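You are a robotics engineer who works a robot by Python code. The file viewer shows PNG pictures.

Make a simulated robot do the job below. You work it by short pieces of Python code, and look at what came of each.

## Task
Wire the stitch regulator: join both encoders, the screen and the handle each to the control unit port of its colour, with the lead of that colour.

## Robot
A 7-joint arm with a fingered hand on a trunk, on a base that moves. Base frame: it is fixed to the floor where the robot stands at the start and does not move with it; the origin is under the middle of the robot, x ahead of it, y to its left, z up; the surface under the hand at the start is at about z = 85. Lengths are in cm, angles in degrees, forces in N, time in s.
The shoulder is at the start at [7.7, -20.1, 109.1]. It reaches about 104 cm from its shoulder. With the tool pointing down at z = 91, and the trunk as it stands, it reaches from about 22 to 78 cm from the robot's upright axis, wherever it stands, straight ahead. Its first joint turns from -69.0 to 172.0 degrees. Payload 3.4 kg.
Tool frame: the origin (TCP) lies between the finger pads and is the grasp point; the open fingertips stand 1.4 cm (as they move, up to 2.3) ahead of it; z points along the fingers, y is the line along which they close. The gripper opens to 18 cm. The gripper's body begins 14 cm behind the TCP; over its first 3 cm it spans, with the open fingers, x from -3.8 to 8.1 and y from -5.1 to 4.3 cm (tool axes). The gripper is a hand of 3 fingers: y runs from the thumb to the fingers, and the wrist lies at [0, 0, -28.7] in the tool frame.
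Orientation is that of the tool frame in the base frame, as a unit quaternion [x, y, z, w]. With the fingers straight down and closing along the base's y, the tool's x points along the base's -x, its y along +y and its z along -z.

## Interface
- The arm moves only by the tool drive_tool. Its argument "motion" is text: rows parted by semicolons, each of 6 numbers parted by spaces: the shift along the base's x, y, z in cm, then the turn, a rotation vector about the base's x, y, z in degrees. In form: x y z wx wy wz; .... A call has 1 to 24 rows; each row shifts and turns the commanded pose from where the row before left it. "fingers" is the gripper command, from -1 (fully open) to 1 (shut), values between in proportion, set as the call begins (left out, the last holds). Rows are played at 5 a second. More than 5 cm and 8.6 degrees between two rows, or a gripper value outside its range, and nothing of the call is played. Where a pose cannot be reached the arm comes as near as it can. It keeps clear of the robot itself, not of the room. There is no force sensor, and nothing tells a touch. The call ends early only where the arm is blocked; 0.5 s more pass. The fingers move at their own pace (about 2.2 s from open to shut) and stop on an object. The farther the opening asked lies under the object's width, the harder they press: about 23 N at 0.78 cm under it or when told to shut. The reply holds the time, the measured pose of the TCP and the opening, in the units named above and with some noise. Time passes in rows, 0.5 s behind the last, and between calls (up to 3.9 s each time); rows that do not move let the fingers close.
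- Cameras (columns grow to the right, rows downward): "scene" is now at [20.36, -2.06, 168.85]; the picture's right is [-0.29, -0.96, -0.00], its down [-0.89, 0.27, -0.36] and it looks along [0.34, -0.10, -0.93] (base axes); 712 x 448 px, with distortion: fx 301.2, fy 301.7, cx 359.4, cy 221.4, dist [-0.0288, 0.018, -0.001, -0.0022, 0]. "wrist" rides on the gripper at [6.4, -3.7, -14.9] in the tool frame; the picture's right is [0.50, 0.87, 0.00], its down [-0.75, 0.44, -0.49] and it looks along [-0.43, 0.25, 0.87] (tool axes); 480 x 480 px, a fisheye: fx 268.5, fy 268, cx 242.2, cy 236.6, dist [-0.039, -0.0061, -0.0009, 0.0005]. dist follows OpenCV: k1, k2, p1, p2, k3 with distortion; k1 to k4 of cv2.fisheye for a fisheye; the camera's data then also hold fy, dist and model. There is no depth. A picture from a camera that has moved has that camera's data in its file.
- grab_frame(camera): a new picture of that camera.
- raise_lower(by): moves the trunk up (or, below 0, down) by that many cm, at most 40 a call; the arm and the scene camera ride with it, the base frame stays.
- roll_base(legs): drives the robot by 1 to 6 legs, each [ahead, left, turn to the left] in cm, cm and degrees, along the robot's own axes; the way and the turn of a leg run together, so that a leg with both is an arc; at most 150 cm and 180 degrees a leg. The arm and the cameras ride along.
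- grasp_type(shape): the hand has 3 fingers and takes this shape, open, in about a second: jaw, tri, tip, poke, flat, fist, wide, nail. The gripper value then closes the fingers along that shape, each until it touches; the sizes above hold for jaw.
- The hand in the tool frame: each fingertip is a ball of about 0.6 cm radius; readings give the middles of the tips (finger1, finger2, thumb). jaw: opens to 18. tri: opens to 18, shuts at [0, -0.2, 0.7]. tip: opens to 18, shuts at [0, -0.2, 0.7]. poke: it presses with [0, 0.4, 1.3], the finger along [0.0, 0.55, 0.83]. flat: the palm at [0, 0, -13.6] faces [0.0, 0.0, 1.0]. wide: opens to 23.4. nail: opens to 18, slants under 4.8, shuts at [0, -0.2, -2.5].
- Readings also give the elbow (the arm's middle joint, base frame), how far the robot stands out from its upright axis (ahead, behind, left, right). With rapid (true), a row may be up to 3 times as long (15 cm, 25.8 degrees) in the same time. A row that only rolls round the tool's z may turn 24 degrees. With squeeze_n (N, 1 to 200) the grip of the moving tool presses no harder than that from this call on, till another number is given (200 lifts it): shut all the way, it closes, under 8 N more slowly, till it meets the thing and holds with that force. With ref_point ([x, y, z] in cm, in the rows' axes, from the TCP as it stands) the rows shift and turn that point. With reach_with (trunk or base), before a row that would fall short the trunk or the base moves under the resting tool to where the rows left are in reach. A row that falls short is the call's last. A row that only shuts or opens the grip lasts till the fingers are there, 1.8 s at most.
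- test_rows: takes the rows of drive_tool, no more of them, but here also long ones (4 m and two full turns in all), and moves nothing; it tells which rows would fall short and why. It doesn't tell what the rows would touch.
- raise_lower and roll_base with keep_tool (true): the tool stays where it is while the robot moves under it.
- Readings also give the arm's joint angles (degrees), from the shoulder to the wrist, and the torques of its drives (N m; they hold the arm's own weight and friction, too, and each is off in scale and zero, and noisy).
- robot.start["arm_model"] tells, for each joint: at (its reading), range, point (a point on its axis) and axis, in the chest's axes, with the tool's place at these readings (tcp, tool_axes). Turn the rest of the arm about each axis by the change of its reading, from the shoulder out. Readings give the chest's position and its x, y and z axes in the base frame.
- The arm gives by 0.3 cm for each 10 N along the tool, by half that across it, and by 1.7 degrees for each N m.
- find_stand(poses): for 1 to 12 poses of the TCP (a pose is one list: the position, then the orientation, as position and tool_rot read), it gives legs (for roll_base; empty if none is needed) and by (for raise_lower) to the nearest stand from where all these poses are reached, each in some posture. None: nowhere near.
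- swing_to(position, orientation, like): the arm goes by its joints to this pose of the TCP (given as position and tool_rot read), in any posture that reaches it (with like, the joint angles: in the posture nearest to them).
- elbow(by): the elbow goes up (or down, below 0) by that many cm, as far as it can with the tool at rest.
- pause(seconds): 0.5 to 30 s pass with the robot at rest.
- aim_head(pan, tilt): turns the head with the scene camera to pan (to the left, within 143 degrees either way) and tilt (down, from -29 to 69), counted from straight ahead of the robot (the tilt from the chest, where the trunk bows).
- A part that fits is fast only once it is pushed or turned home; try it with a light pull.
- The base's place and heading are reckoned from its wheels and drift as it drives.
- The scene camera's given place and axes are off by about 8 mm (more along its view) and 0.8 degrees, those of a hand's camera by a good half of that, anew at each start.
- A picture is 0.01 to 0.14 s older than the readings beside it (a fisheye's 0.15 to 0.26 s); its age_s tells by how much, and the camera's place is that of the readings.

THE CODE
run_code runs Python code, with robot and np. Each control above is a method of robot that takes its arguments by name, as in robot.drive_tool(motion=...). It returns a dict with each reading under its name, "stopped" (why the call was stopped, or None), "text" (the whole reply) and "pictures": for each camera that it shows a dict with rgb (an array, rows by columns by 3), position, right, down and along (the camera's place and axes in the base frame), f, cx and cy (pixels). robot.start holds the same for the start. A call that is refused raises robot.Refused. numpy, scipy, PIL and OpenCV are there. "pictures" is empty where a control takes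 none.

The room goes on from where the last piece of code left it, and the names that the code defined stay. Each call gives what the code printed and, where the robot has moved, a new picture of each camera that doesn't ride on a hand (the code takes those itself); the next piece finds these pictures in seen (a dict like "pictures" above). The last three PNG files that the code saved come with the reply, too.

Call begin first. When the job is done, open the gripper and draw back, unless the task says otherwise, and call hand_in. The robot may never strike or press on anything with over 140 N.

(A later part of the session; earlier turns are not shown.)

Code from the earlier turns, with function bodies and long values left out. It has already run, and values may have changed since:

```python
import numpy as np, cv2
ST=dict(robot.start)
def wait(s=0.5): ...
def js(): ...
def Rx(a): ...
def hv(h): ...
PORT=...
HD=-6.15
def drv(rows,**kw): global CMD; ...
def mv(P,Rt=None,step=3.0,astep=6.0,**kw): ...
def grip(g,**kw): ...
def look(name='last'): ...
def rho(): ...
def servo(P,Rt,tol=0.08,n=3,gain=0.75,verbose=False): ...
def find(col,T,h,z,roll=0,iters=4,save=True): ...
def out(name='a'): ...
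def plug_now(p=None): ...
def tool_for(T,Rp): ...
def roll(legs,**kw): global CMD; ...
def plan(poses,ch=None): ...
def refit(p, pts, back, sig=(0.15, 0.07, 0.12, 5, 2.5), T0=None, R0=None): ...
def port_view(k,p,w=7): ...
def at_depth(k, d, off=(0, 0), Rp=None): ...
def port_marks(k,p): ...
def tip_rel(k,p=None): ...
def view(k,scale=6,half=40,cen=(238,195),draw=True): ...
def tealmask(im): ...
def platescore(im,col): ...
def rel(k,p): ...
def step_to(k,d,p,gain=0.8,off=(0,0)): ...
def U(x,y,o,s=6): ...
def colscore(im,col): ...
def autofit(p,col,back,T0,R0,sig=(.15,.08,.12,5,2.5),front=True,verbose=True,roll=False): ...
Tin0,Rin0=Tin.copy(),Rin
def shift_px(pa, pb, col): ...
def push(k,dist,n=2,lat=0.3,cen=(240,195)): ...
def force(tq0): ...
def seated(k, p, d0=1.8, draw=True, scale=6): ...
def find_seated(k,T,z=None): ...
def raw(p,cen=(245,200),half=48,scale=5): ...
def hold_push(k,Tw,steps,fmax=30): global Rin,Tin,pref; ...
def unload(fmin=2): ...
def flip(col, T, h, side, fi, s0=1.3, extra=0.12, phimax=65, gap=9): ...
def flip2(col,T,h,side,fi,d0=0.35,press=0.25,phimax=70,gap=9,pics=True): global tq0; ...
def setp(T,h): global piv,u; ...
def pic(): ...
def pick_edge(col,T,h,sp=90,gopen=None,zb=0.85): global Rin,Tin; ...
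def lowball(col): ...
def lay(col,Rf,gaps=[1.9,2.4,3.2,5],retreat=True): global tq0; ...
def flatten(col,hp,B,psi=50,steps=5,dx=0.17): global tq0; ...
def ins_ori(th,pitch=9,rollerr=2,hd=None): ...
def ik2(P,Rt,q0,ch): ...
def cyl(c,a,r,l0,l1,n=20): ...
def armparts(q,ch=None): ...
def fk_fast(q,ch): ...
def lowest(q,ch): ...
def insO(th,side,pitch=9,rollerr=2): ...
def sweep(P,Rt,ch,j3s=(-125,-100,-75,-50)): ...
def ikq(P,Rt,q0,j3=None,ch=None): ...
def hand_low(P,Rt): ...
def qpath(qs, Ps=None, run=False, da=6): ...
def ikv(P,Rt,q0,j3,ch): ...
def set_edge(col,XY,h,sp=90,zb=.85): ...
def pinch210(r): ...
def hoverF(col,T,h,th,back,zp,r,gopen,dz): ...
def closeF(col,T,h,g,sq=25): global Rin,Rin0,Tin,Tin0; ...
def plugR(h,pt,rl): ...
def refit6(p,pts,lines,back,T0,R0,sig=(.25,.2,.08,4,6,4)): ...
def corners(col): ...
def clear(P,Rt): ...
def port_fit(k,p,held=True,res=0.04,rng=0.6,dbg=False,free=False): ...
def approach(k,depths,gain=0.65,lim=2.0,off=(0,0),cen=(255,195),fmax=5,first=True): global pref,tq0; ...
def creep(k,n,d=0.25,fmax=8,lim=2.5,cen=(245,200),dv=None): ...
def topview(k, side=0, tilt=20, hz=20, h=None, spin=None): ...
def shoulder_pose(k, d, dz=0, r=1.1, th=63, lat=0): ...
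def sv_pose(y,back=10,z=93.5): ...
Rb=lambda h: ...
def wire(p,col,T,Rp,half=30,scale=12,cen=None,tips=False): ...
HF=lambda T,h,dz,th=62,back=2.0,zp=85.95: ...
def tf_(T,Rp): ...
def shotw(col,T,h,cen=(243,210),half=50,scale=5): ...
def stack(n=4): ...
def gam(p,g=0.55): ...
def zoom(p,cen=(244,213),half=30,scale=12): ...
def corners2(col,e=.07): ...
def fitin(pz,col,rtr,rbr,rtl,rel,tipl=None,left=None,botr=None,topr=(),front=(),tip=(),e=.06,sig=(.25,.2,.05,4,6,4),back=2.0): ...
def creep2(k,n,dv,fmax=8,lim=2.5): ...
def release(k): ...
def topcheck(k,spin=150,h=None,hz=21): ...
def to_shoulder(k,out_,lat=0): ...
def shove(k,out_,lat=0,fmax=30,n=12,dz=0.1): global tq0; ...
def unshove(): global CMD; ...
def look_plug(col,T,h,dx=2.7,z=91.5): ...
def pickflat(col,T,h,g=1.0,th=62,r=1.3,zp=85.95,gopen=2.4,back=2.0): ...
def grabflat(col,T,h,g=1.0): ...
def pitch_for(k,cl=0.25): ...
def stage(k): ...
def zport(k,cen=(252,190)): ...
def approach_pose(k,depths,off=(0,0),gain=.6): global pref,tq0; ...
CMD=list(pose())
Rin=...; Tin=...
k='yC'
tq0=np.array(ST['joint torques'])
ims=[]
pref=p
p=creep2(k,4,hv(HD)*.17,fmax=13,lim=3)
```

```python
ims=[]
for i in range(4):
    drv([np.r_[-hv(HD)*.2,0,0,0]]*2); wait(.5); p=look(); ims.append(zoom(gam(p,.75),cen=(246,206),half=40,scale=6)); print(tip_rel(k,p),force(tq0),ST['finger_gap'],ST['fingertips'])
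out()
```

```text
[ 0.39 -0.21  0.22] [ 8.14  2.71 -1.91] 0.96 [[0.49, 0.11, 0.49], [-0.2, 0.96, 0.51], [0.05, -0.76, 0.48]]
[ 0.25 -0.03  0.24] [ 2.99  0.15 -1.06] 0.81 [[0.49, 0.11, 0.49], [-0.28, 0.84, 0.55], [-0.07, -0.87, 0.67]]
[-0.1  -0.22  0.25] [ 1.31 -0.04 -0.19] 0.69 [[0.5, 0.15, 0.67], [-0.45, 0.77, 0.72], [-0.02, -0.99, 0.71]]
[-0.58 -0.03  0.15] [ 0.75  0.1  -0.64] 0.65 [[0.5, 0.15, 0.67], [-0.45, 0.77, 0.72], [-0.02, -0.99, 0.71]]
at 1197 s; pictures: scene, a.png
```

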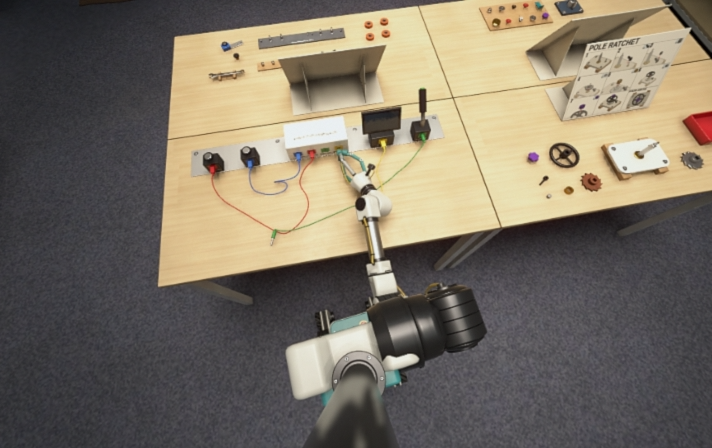

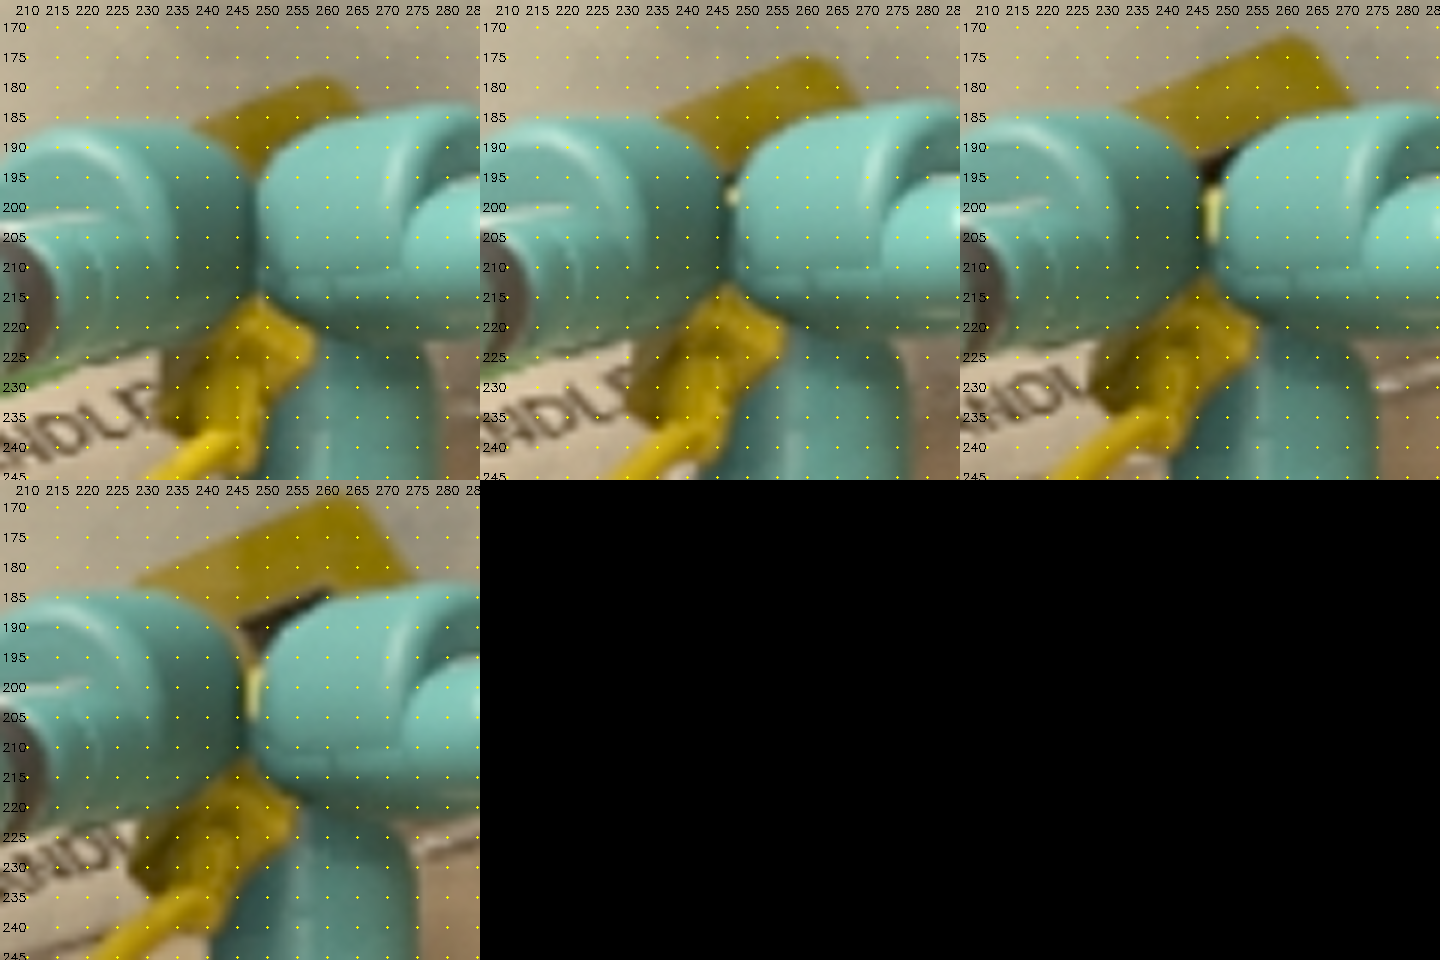

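```python
ims=[]
TinB,RinB=Tin.copy(),Rin; Tin,Rin=Tin0.copy(),Rin0
mv(CMD[0]-hv(HD)*2.5+[0,0,.7],step=.8)
way=[((65,-19.5,92.3),(HD,10,88)),((62,-20,93),(5,7,72)),((60,-20,93),(20,3,50)),((58,-20,92),(32,0,25)),((57,-20,89),(38,0,8))]
poses=[tool_for(T,plugR(*a)) for T,a in way]; plan(poses); print([clear(*q) for q in poses])
for i,(P,Rt) in enumerate(poses):
    mv(P,Rt,step=1.5,astep=6); js()
wait(.5); p=look(); ims.append(p['rgb'].copy()); ims.append(zoom(gam(p,.75),cen=(246,206),half=40,scale=6)); print(ST['fingertips']); out()
```

```text
[ 62.5 -20.2  92.8] [ -0.   2.  -5. 106.  32. -29. 124.] 0.0 0.0 [ -0.62 -27.05  94.67]
[ 59.7 -21.1  93.6] [ -1.  15.  -7. 111.  46. -36. 107.] 0.0 0.0 [ -1.02 -35.6   95.9 ]
[ 58.  -21.5  93.8] [  3.  31. -12. 111.  62. -37.  83.] 0.0 0.0 [  0.93 -45.21 100.1 ]
[ 56.1 -21.7  92.9] [  7.  46. -26. 113.  63. -28.  67.] 0.0 0.0 [  2.28 -52.52 105.93]
[ 55.1 -21.6  90. ] [ 13.  54. -44. 110.  45. -15.  71.] 0.0 0.0 [  3.93 -55.64 109.87]
[(np.float64(3.5), np.float64(5.48)), (np.float64(4.24), np.float64(7.37)), (np.float64(4.88), np.float64(8.75)), (np.float64(5.39), np.float64(8.87)), (np.float64(3.9), np.float64(6.5))]
[62.14, -20.2, 92.85] [0.1, -6.5, 3.1, 107.8, 37.5, -36.1, 109.8] [0.17, -21.34, 95.06] [-5.08, -5.96, 133.13]
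[59.46, -20.99, 93.45] [-1.1, 9.3, -1.8, 112.1, 47.1, -41.4, 100.6] [-1.38, -31.53, 95.21] [-5.14, -6.08, 133.17]
[57.75, -21.48, 93.9] [1.7, 25.8, -7.5, 112.3, 61.0, -43.4, 79.9] [0.59, -42.08, 98.32] [-5.12, -6.04, 133.19]
[55.8, -21.55, 93.16] [1.9, 34.3, -12.7, 114.0, 62.6, -41.4, 57.8] [0.37, -46.51, 101.33] [-5.14, -6.05, 133.19]
[54.83, -21.66, 90.12] [0.6, 36.4, -17.0, 113.5, 57.6, -37.3, 44.2] [-0.0, -47.64, 101.74] [-5.15, -6.06, 133.19]
[[0.53, 0.2, 0.62], [-0.61, 0.81, 0.66], [0.01, -1.03, 0.71]]
at 1205 s; pictures: scene, a.png
```

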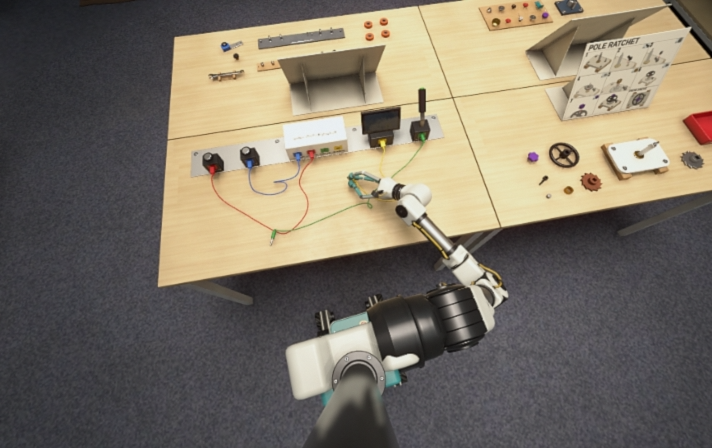

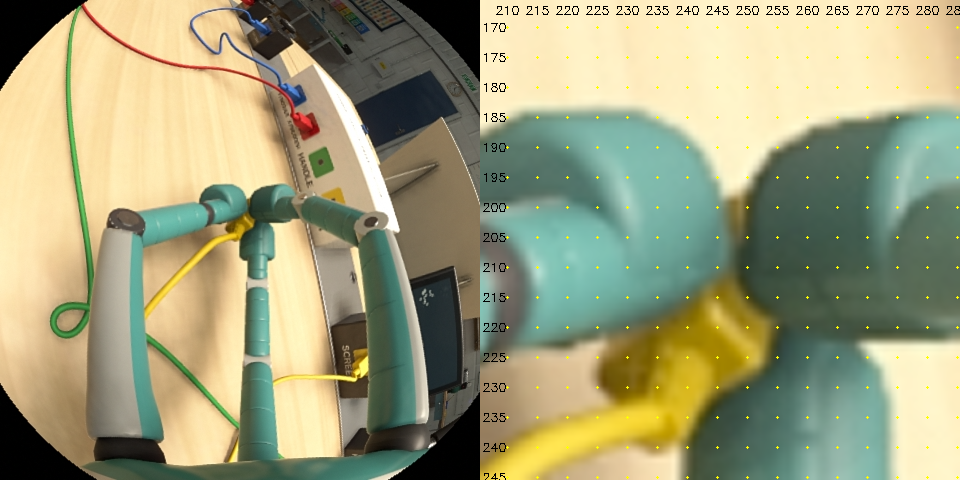

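```python
ims=[]
Ts=np.array([57,-20,85.87]); Rp=plugR(38,0,7)
servo(*tool_for(Ts+[0,0,1.0],Rp),n=1); wait(.5); tq0=np.array(ST['joint torques'])
servo(*tool_for(Ts+[0,0,.12],Rp),n=2); wait(.5); print(force(tq0)); p=look(); raw(p)
grip(2.2,squeeze_n=200); wait(1); p=shotw('y',Ts,38)
mv(CMD[0]+[0,0,3.5],step=.8)
Ty,hy=look_plug('y',Ts,38); out()
```

```text
[ 1.25  2.25 -2.77]
[59.05, -21.34, 91.5] [12.9, 5.4, -14.9, 111.8, 6.0, -80.2, 102.6] [8.05, -28.37, 96.27] [-5.05, -5.81, 133.27]
find [ 56.98 -19.99  85.87] 38.9 30.1
at 1217 s; pictures: scene, a.png
```

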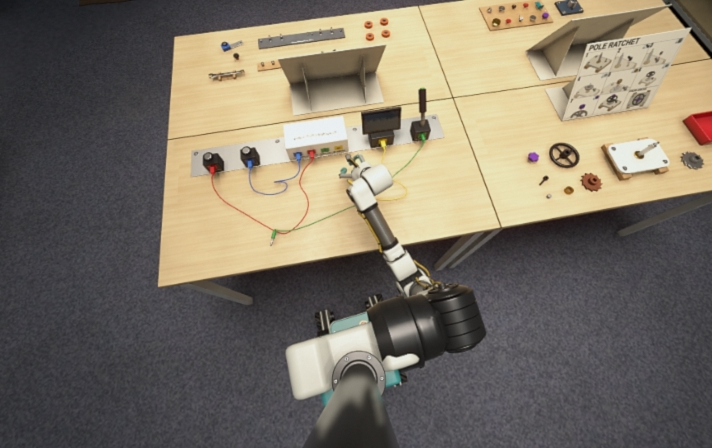

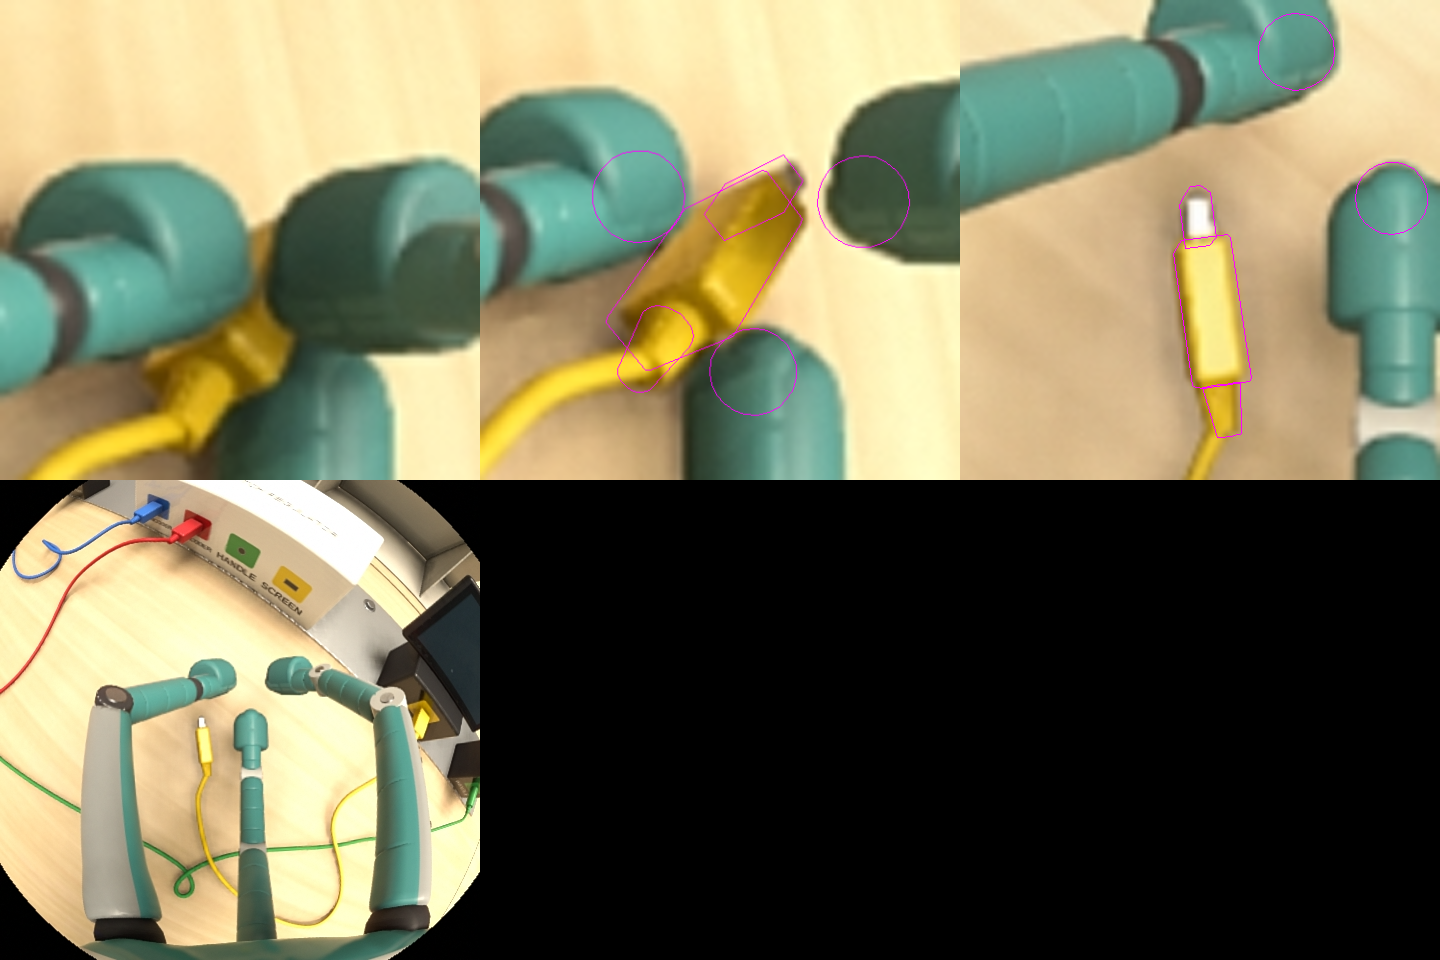

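```python
ims=[]
pickflat('y',Ty,hy,th=65,r=1.15,zp=86.03,gopen=2.05,back=1.95); print(ST['fingertips']); out()
```

```text
[ 55.2 -21.5  86.8] [  7.  47. -37. 108.  43. -18.  57.] 0.0 0.0 [  2.03 -52.49 106.02]
[54.95, -21.35, 91.57] [1.1, 39.9, -22.0, 116.0, 47.5, -33.2, 48.4] [-0.14, -49.36, 102.76] [-4.99, -6.24, 133.16]
(array([0.23, 0.02, 0.05]), array([-0.08, -0.04, -0.2 ]))
[0.06 1.04 0.15] [[ 55.98 -20.61  88.  ]
 [ 56.2  -22.37  85.8 ]
 [ 54.27 -20.16  85.71]]
[[1.44, 0.81, 0.72], [-1.38, 0.93, 0.8], [-0.02, -1.68, 0.75]]
at 1224 s; pictures: scene, a.png
```

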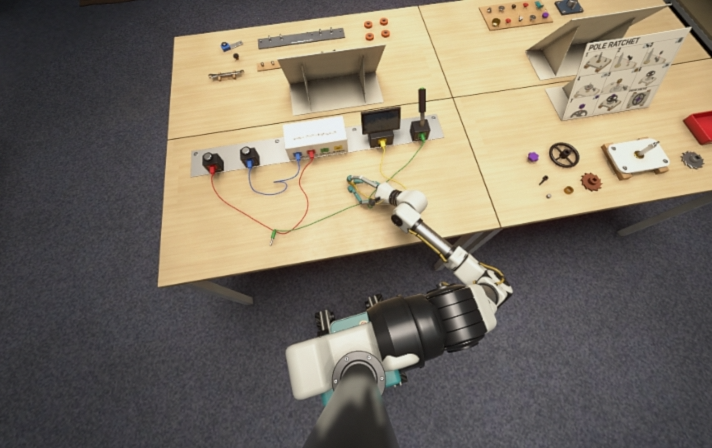

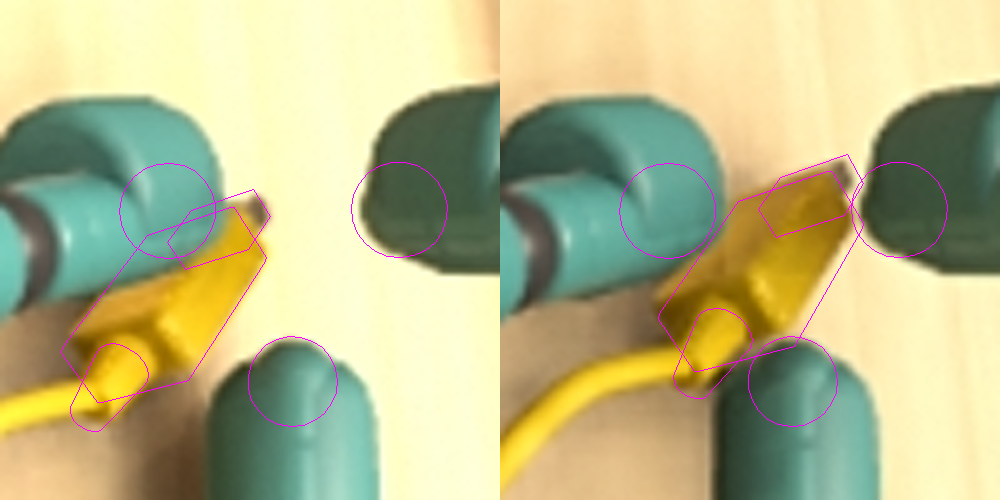

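```python
ims=[]
drv([np.r_[hv(hy+90)*.08+hv(hy)*.1,0,0,0]]); shotw('y',Ty,hy)
p=grabflat('y',Ty+hv(hy+90)*.05,hy,g=0.8)
def pinchdir():
    a=[]
    for i in range(3): wait(.5); t=np.array(ST['fingertips']); a.append(t)
    t=np.mean(a,0); d=t[1]-t[2]; return np.degrees(np.arctan2(d[1],d[0])),np.linalg.norm(d),t
print(pinchdir()); out(); ims=[zoom(gam(stack(),.85))]; out('b')
```

```text
pinch point in plug frame [-2.13 -0.14  0.  ]
ct [ 54.91 -21.43  86.82] gap 0.91 (array([0.81, 1.16, 1.04]), array([0.57, 0.71, 0.75])) [9.21, 9.91, 6.04, 7.67, -0.64, 0.61, -0.12]
ct [ 55.05 -21.39  89.91] gap 0.88 (array([0.85, 1.16, 1.04]), array([0.65, 0.71, 0.75])) [9.12, 10.3, 6.03, 7.64, -0.66, 0.72, -0.18]
(np.float64(121.9281205971247), np.float64(1.8341634484297074), array([[ 0.69,  0.41,  0.57],
       [-1.01,  0.58,  0.71],
       [-0.04, -0.98,  0.72]]))
at 1231 s; pictures: scene, a.png, b.png
```

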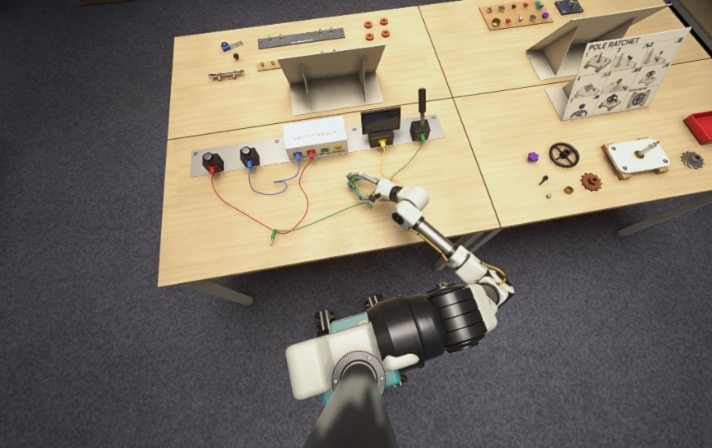

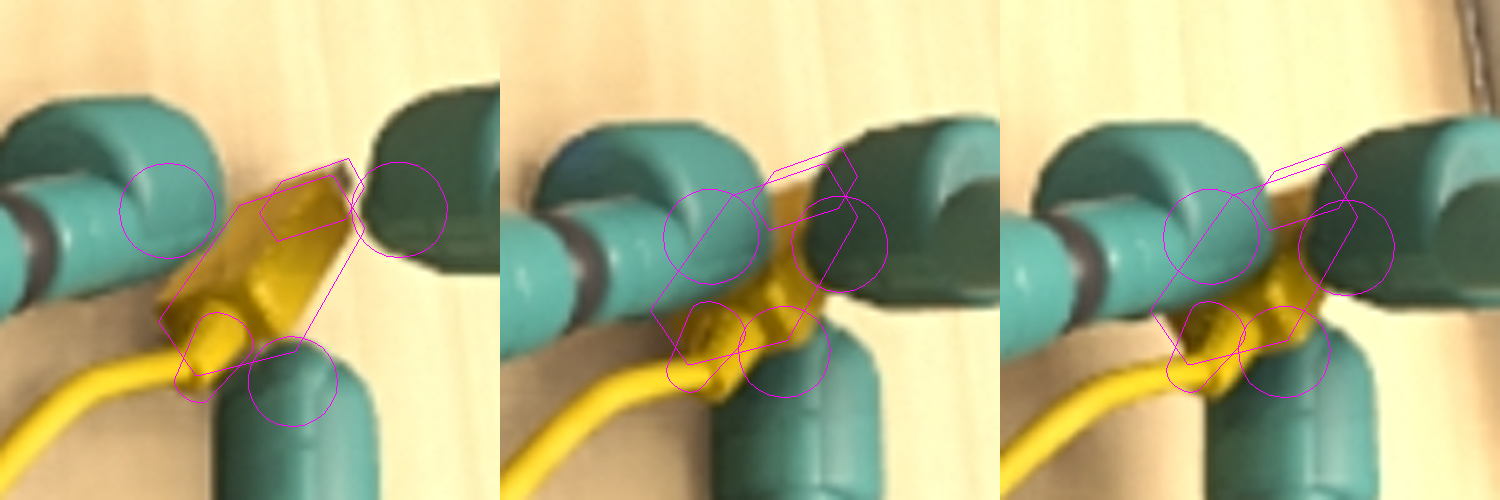

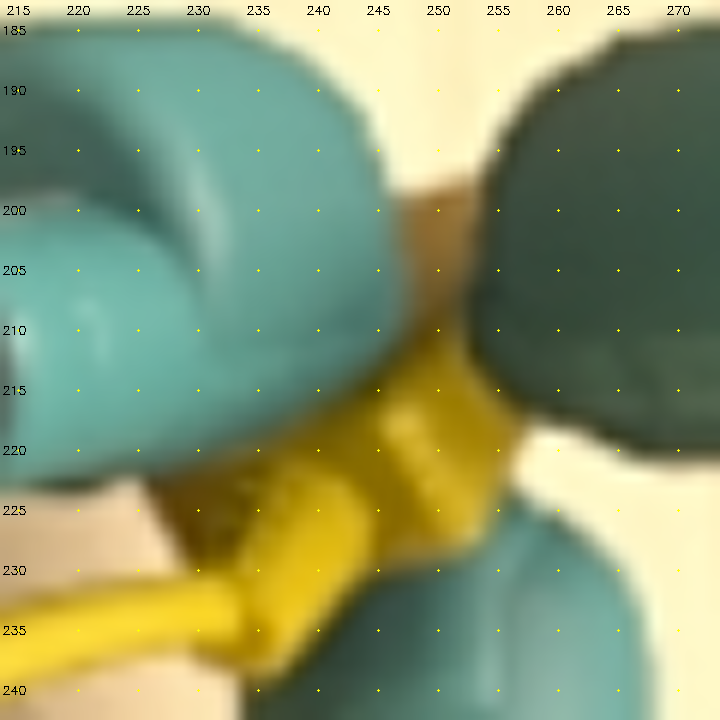

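```python
ims=[]
way=[((57.5,-20,91.5),(36,-2,8)),((58.5,-20,93),(30,-2,28)),((60,-20,93.5),(18,3,55)),((62,-19.7,93.3),(3,7,75)),((64,-19,92.3),(HD,10,88))]
poses=[tool_for(T,plugR(*a)) for T,a in way]; plan(poses)
for i,(P,Rt) in enumerate(poses):
    mv(P,Rt,step=2,astep=6); js()
print(pinchdir()); pz=stack(); ims.append(pz['rgb'].copy()); out(); ims=[zoom(gam(pz,.85))]; out('b'); print(rho(),ST['finger_gap'])
```

```text
[ 55.5 -21.6  92.4] [ 10.  52. -40. 113.  39. -17.  76.] 0.0 0.0 [  2.98 -55.32 108.72]
[ 56.5 -21.7  93.8] [  8.  49. -31. 113.  60. -21.  74.] 0.0 0.0 [  2.75 -53.98 107.13]
[ 57.9 -21.5  94.2] [  2.  29. -11. 112.  61. -37.  87.] 0.0 0.0 [  0.31 -44.31  99.26]
[ 59.6 -20.7  93.9] [ -2.  13.  -7. 112.  43. -35. 110.] 0.0 0.0 [ -1.6  -34.2   95.39]
[ 61.4 -19.7  92.8] [ -2.   2.  -6. 107.  30. -28. 125.] 0.0 0.0 [ -1.66 -26.83  94.53]
[55.29, -21.45, 92.69] [0.9, 39.4, -20.0, 116.0, 52.2, -32.6, 52.4] [-0.17, -49.5, 102.95] [-4.97, -6.23, 133.16]
[56.31, -21.49, 93.96] [2.1, 37.7, -16.3, 114.5, 62.2, -34.8, 63.8] [0.44, -48.43, 102.27] [-4.98, -6.22, 133.16]
[57.53, -21.5, 94.39] [0.8, 28.9, -10.1, 113.1, 61.2, -37.7, 86.7] [-0.1, -44.0, 99.18] [-4.98, -6.2, 133.16]
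[59.29, -20.68, 93.81] [-2.3, 9.8, -4.0, 112.8, 43.5, -37.2, 106.9] [-1.92, -31.89, 94.94] [-5.03, -6.0, 133.12]
[61.06, -19.58, 92.82] [-1.9, -4.5, 0.1, 109.4, 34.7, -34.1, 114.4] [-1.84, -22.72, 94.94] [-5.07, -5.87, 133.04]
(np.float64(123.2236264370872), np.float64(2.0441379601191305), array([[ 0.85,  0.53,  0.74],
       [-1.11,  0.83,  0.83],
       [ 0.01, -0.88,  0.83]]))
(array([1.  , 1.39, 0.88]), array([0.74, 0.83, 0.83])) 0.71
at 1239 s; pictures: scene, a.png, b.png
```

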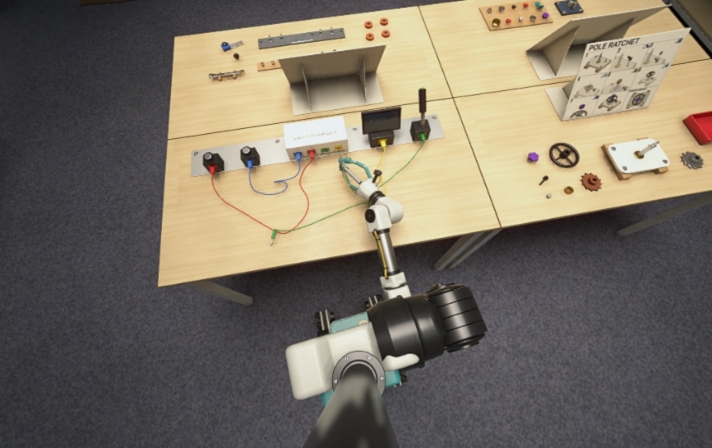

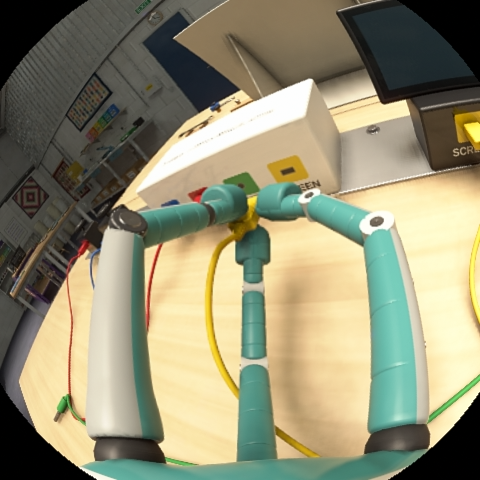

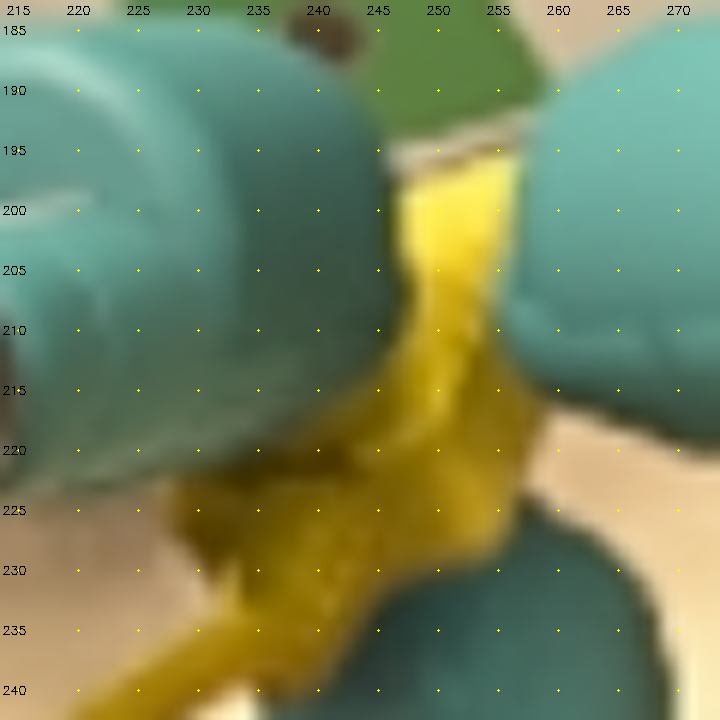

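```python
ims=[]
Tin,Rin=fitin(pz,'y',(249,218.5),(254.5,228.3),(227,223.3),(235.5,238),None,(231.5,231),(258.5,218),[(251.5,211)],[(248,198.3),(255.5,195.3)],[],e=.05,back=2.1)
out('b'); ims=[]
PORT[k]=np.array([71.40,-19.68,89.40])
pt=pitch_for(k); print('pitch',pt); RI=plugR(HD,pt,90)
stage(k); out()
```

```text
refit dx,dy,dz,pitchdown,yaw,roll [-0.22 -0.33 -0.09 -1.42  5.64  3.55] res [-1.   -0.92  0.43  1.11 -0.69  0.83  0.18 -1.76 -0.77 -1.35  0.16  1.23 -0.  ]
tip in tool [0.48 0.29 3.42] axis [0.3  0.14 0.94]
pitch 6.5
[63.81, -19.51, 90.82] [0.7, -9.9, 0.7, 101.8, 28.8, -26.2, 110.4] [0.05, -19.19, 95.26] [-4.93, -5.89, 133.19]
wrist low 4.9661664963334005
tip depth,left,up [-3.91 -0.01  1.11] cmd-meas [ 0.12 -0.11 -0.22] gap 0.71 tq [10.31, -3.12, -2.13, 9.44, -0.39, 0.6, -0.11]
yC onplane [ 71.39 -19.77  89.82] onz [ 72.23 -19.51  89.4 ] size [3.38 2.52] 0.89
(array([ 71.39, -19.74,  89.59]), np.float64(-0.08426959613397615), np.float64(0.6743333853110869))
tip depth,left,up [-3.04  0.06 -0.06] cmd-meas [ 0.13 -0.23  0.12] gap 0.71 tq [10.68, -2.54, -1.9, 9.44, -0.35, 0.6, -0.18]
yC onplane [ 71.41 -19.63  89.36] onz [ 71.32 -19.66  89.4 ] size [3.36 2.73] 0.95
(array([ 71.41, -19.63,  89.31]), np.float64(-0.08439728160903719), np.float64(0.8121004210198035))
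(array([ 0.25, -0.25]), 0.9938188791275024)
at 1243 s; pictures: scene, b.png, dbg.png, a.png
```

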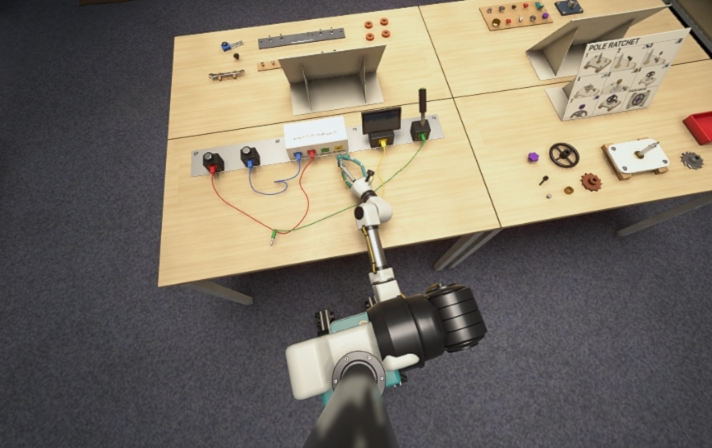

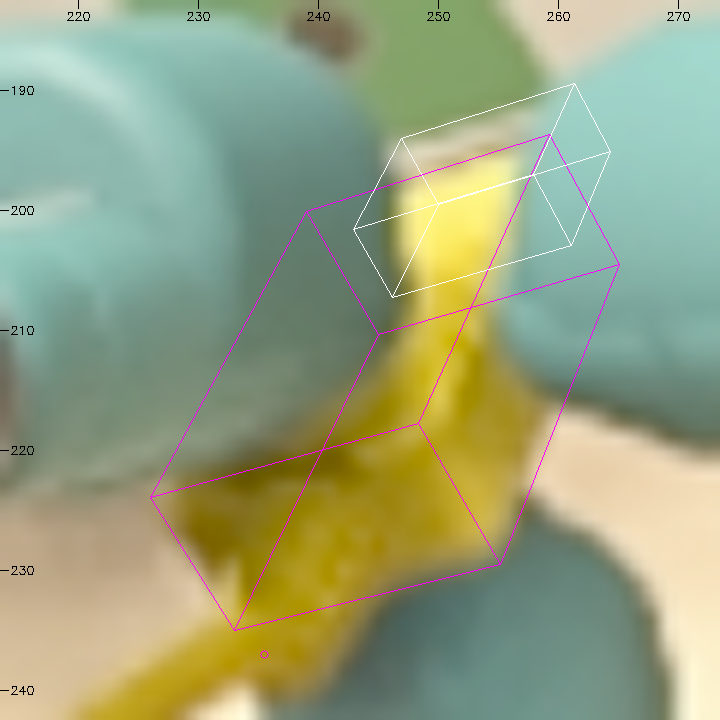

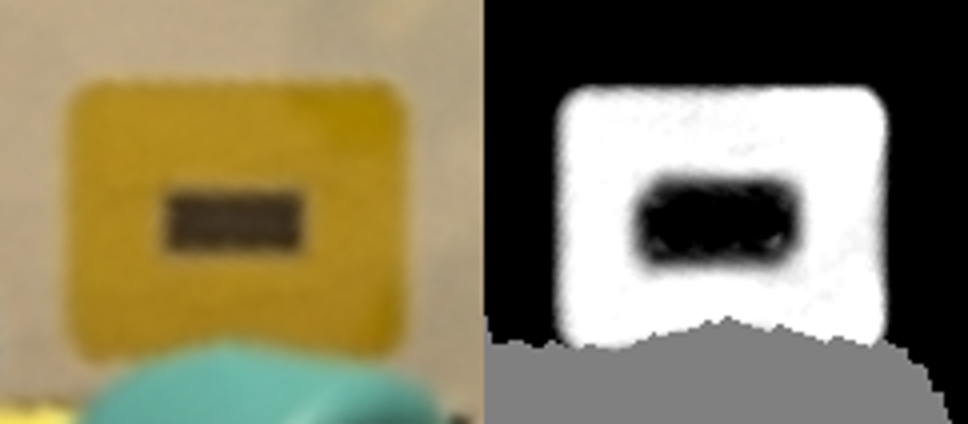

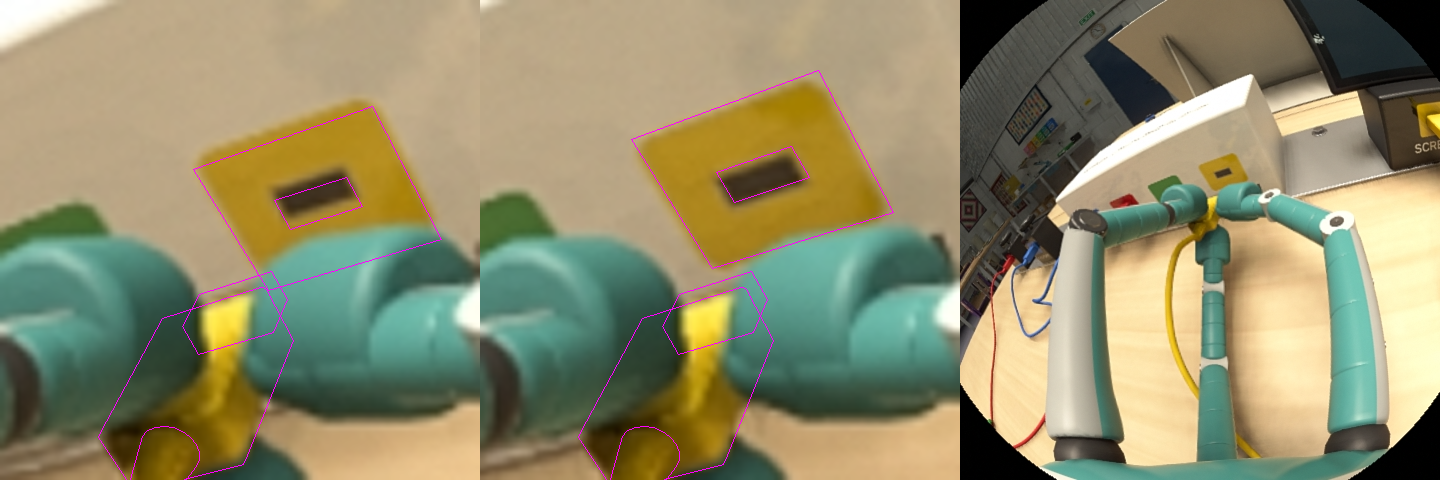

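```python
ims=[]
p=approach(k,[-2.0,-1.2,-.6,-.25],cen=(250,195),off=(-.03,.09)); out(); ims=[]; q=zport(k,cen=(252,193)); out('b'); print(ST['fingertips'])
```

```text
tip depth,left,up [-3.04  0.06 -0.06] cmd-meas [ 0.13 -0.23  0.12] gap 0.71 tq [10.51, -1.91, -1.63, 9.49, -0.39, 0.58, -0.18]
  rel [-3.04  0.02  0.04]
tip depth,left,up [-2.02 -0.08  0.09] cmd-meas [ 0.16 -0.12  0.01] gap 0.71 tq [11.21, -2.53, -1.66, 9.64, -0.39, 0.6, -0.16]
  rel [-2.02 -0.12  0.21] shift [0. 0.] 0.99 F [0. 0. 0.]
tip depth,left,up [-1.03 -0.15  0.08] cmd-meas [ 0.01  0.03 -0.06] gap 0.71 tq [11.42, -1.93, -1.68, 9.36, -0.37, 0.62, -0.12]
  rel [-1.03  0.   -0.  ] shift [0. 0.] 1.0 F [ 1.46  0.05 -0.56]
tip depth,left,up [-0.7  -0.04  0.26] cmd-meas [ 0.09 -0.11 -0.18] gap 0.71 tq [11.53, -2.34, -1.93, 9.27, -0.38, 0.62, -0.1]
  rel [-0.7  -0.05  0.19] shift [0. 0.] 1.0 F [ 1.91  0.47 -0.64]
tip depth,left,up [-0.31 -0.14  0.11] cmd-meas [ 0.17 -0.01 -0.08] gap 0.71 tq [12.69, -2.48, -1.62, 9.67, -0.44, 0.49, -0.15]
  rel [-0.31 -0.1   0.12] shift [0. 0.] 1.0 F [ 3.74  0.54 -0.52]
tip [-0.29 -0.12  0.16] F [ 2.43  0.38 -0.43]
[[0.85, 0.53, 0.74], [-1.11, 0.83, 0.83], [0.01, -0.88, 0.83]]
at 1251 s; pictures: scene, a.png, b.png
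```

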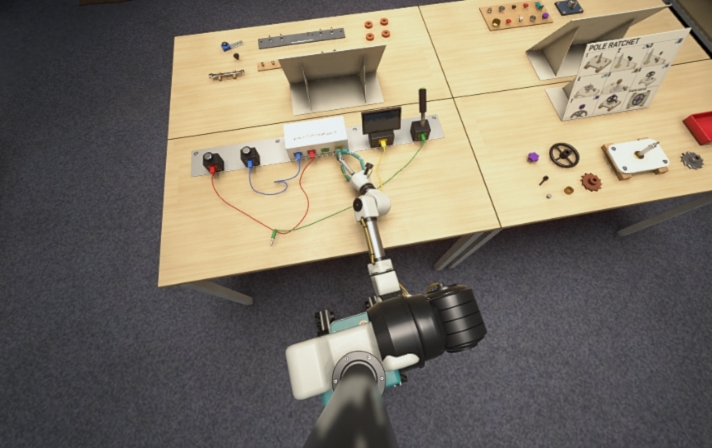

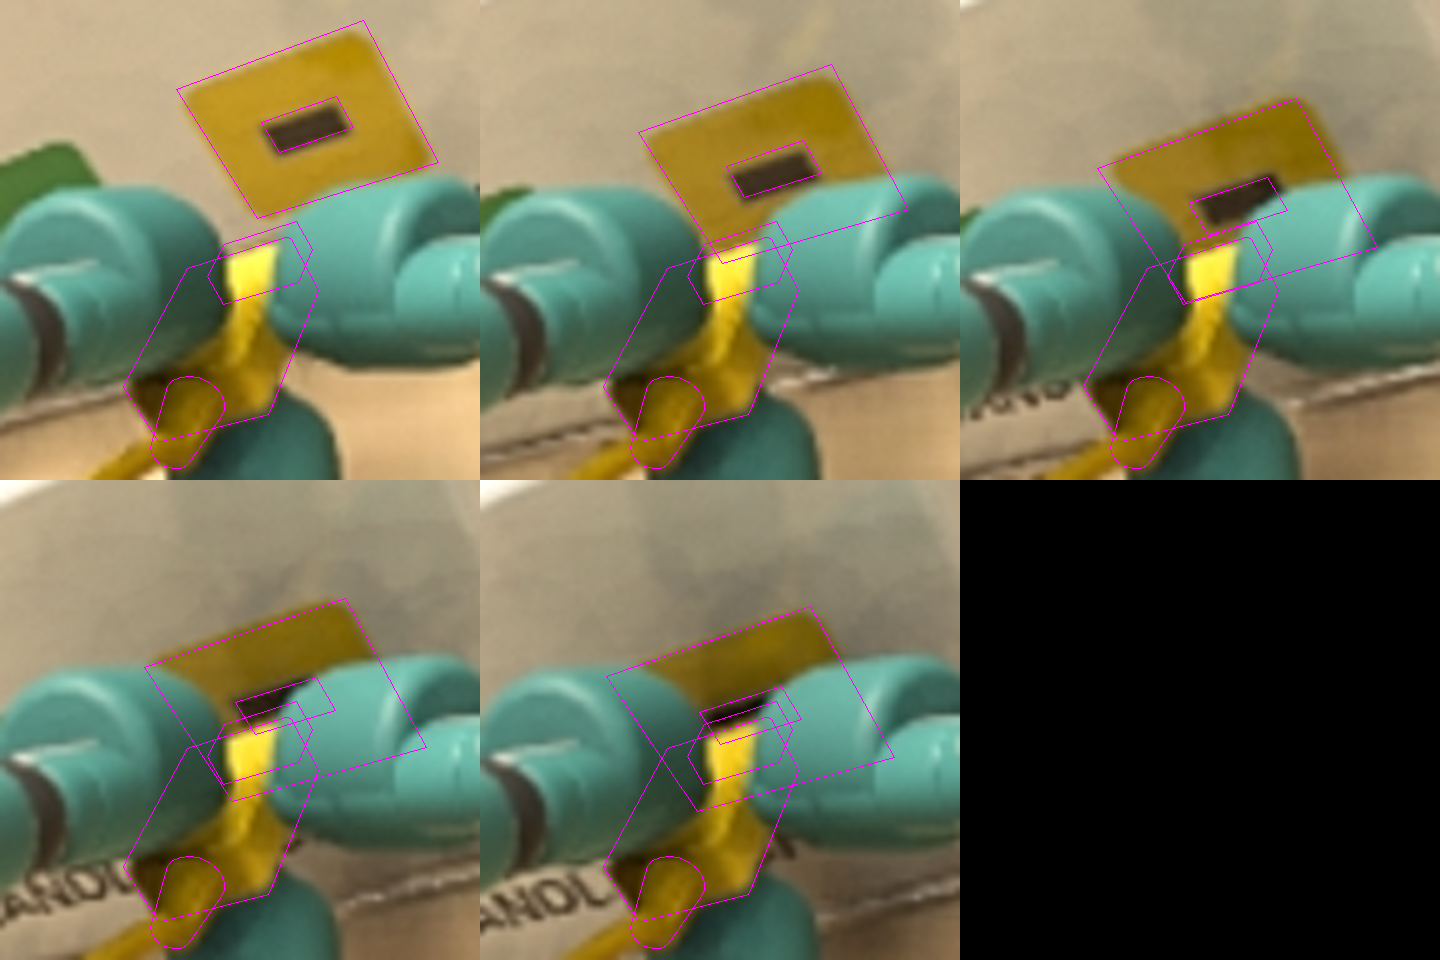

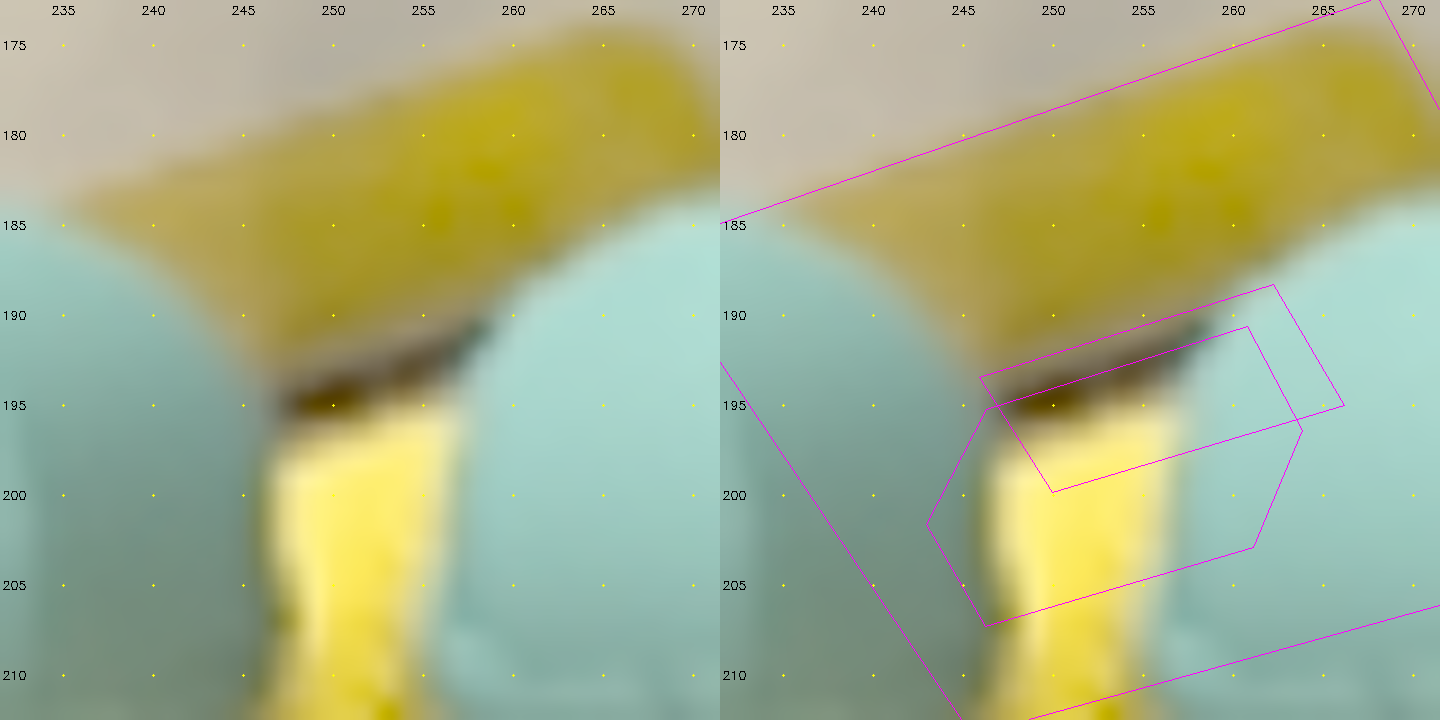

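```python
ims=[]
tq0=np.array(ST['joint torques'])
p=creep2(k,5,hv(HD)*.18+hv(HD+90)*.01,fmax=3.8,lim=1.6); print(ST['fingertips']); out()
```

```text
tip [-0.03  0.04  0.06] F [ 1.84  0.25 -0.39] slip [-0.25  0.5 ] 0.99 gap 0.73
tip [0.13 0.09 0.06] F [ 2.15  0.11 -0.58] slip [-0.5  1. ] 0.96 gap 0.7
tip [0.23 0.   0.07] F [ 3.06  0.41 -0.47] slip [0.   1.25] 0.95 gap 0.7
tip [0.41 0.05 0.14] F [ 2.68  0.34 -0.61] slip [-1.25  3.  ] 0.88 gap 0.67
stop
[[0.85, 0.53, 0.74], [-1.04, 0.66, 0.74], [-0.05, -0.81, 0.68]]
at 1256 s; pictures: scene, a.png
```

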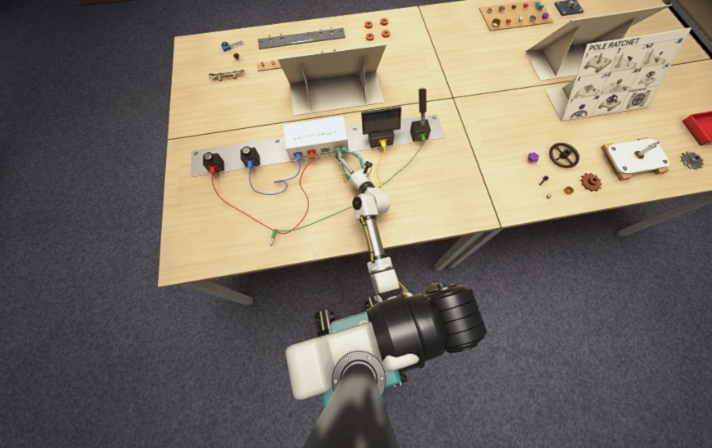

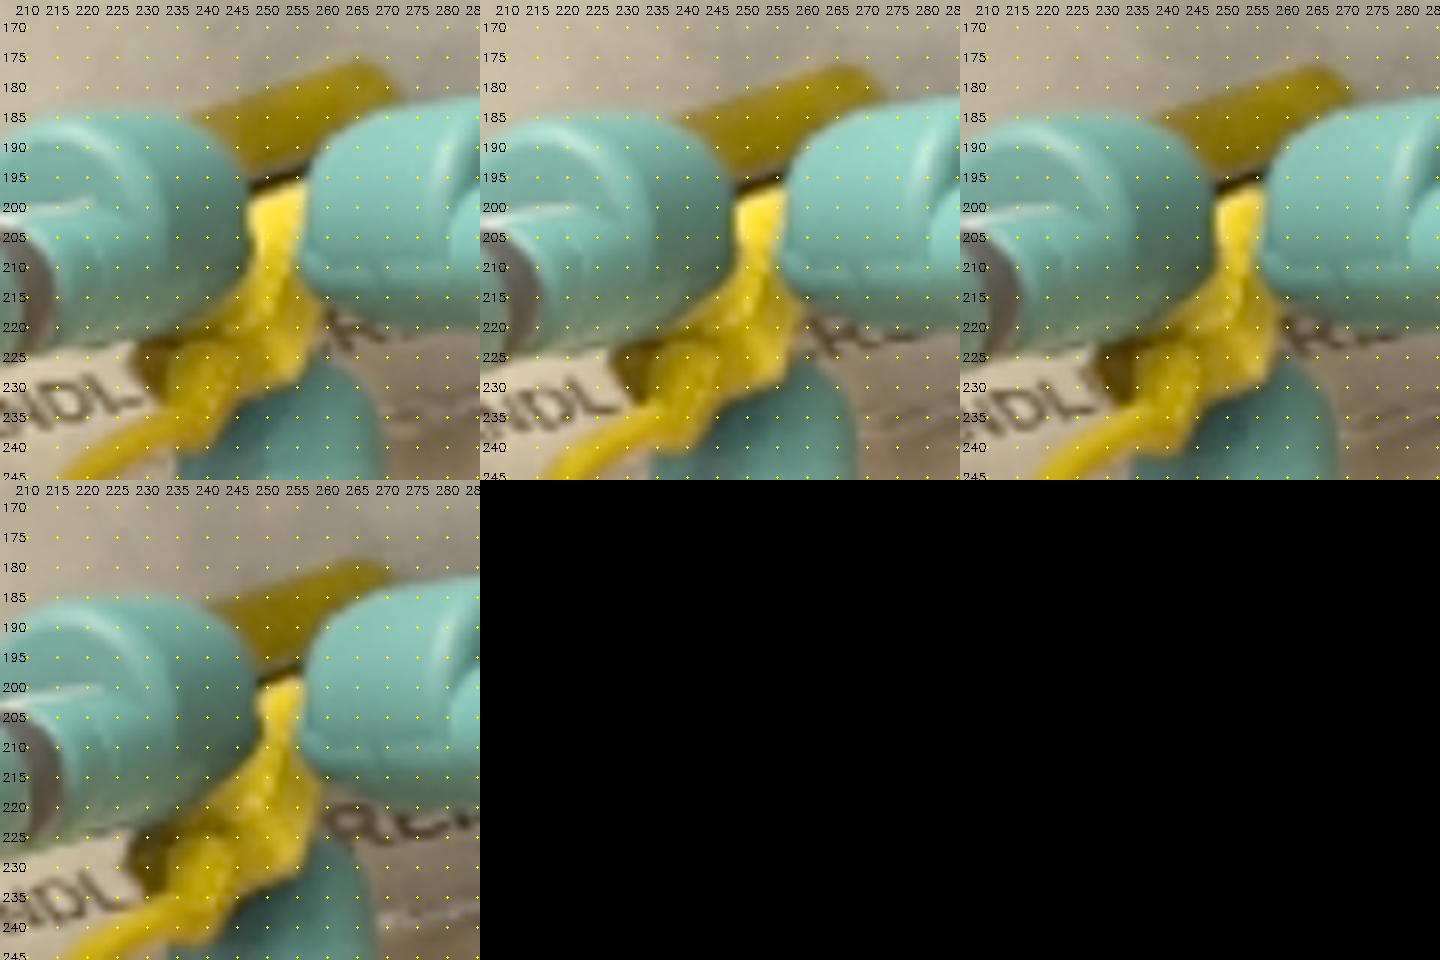

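```python
ims=[]
drv([np.r_[-hv(HD)*.5,0,0,0]]*2); wait(.5); q1=stack(6)
drv([np.r_[-hv(HD)*.8+[0,0,-.05],0,0,0]]*3); wait(.6); pz=stack(10)
print(pinchdir())
ims=[zoom(gam(pz,.85)),zoom(gam(pz,1.3),cen=(253,200),half=12,scale=30)]; out()
```

```text
(np.float64(123.95905981967626), np.float64(1.7733020047357981), array([[ 0.85,  0.53,  0.74],
       [-1.04,  0.66,  0.74],
       [-0.05, -0.81,  0.68]]))
at 1260 s; pictures: scene, a.png
```

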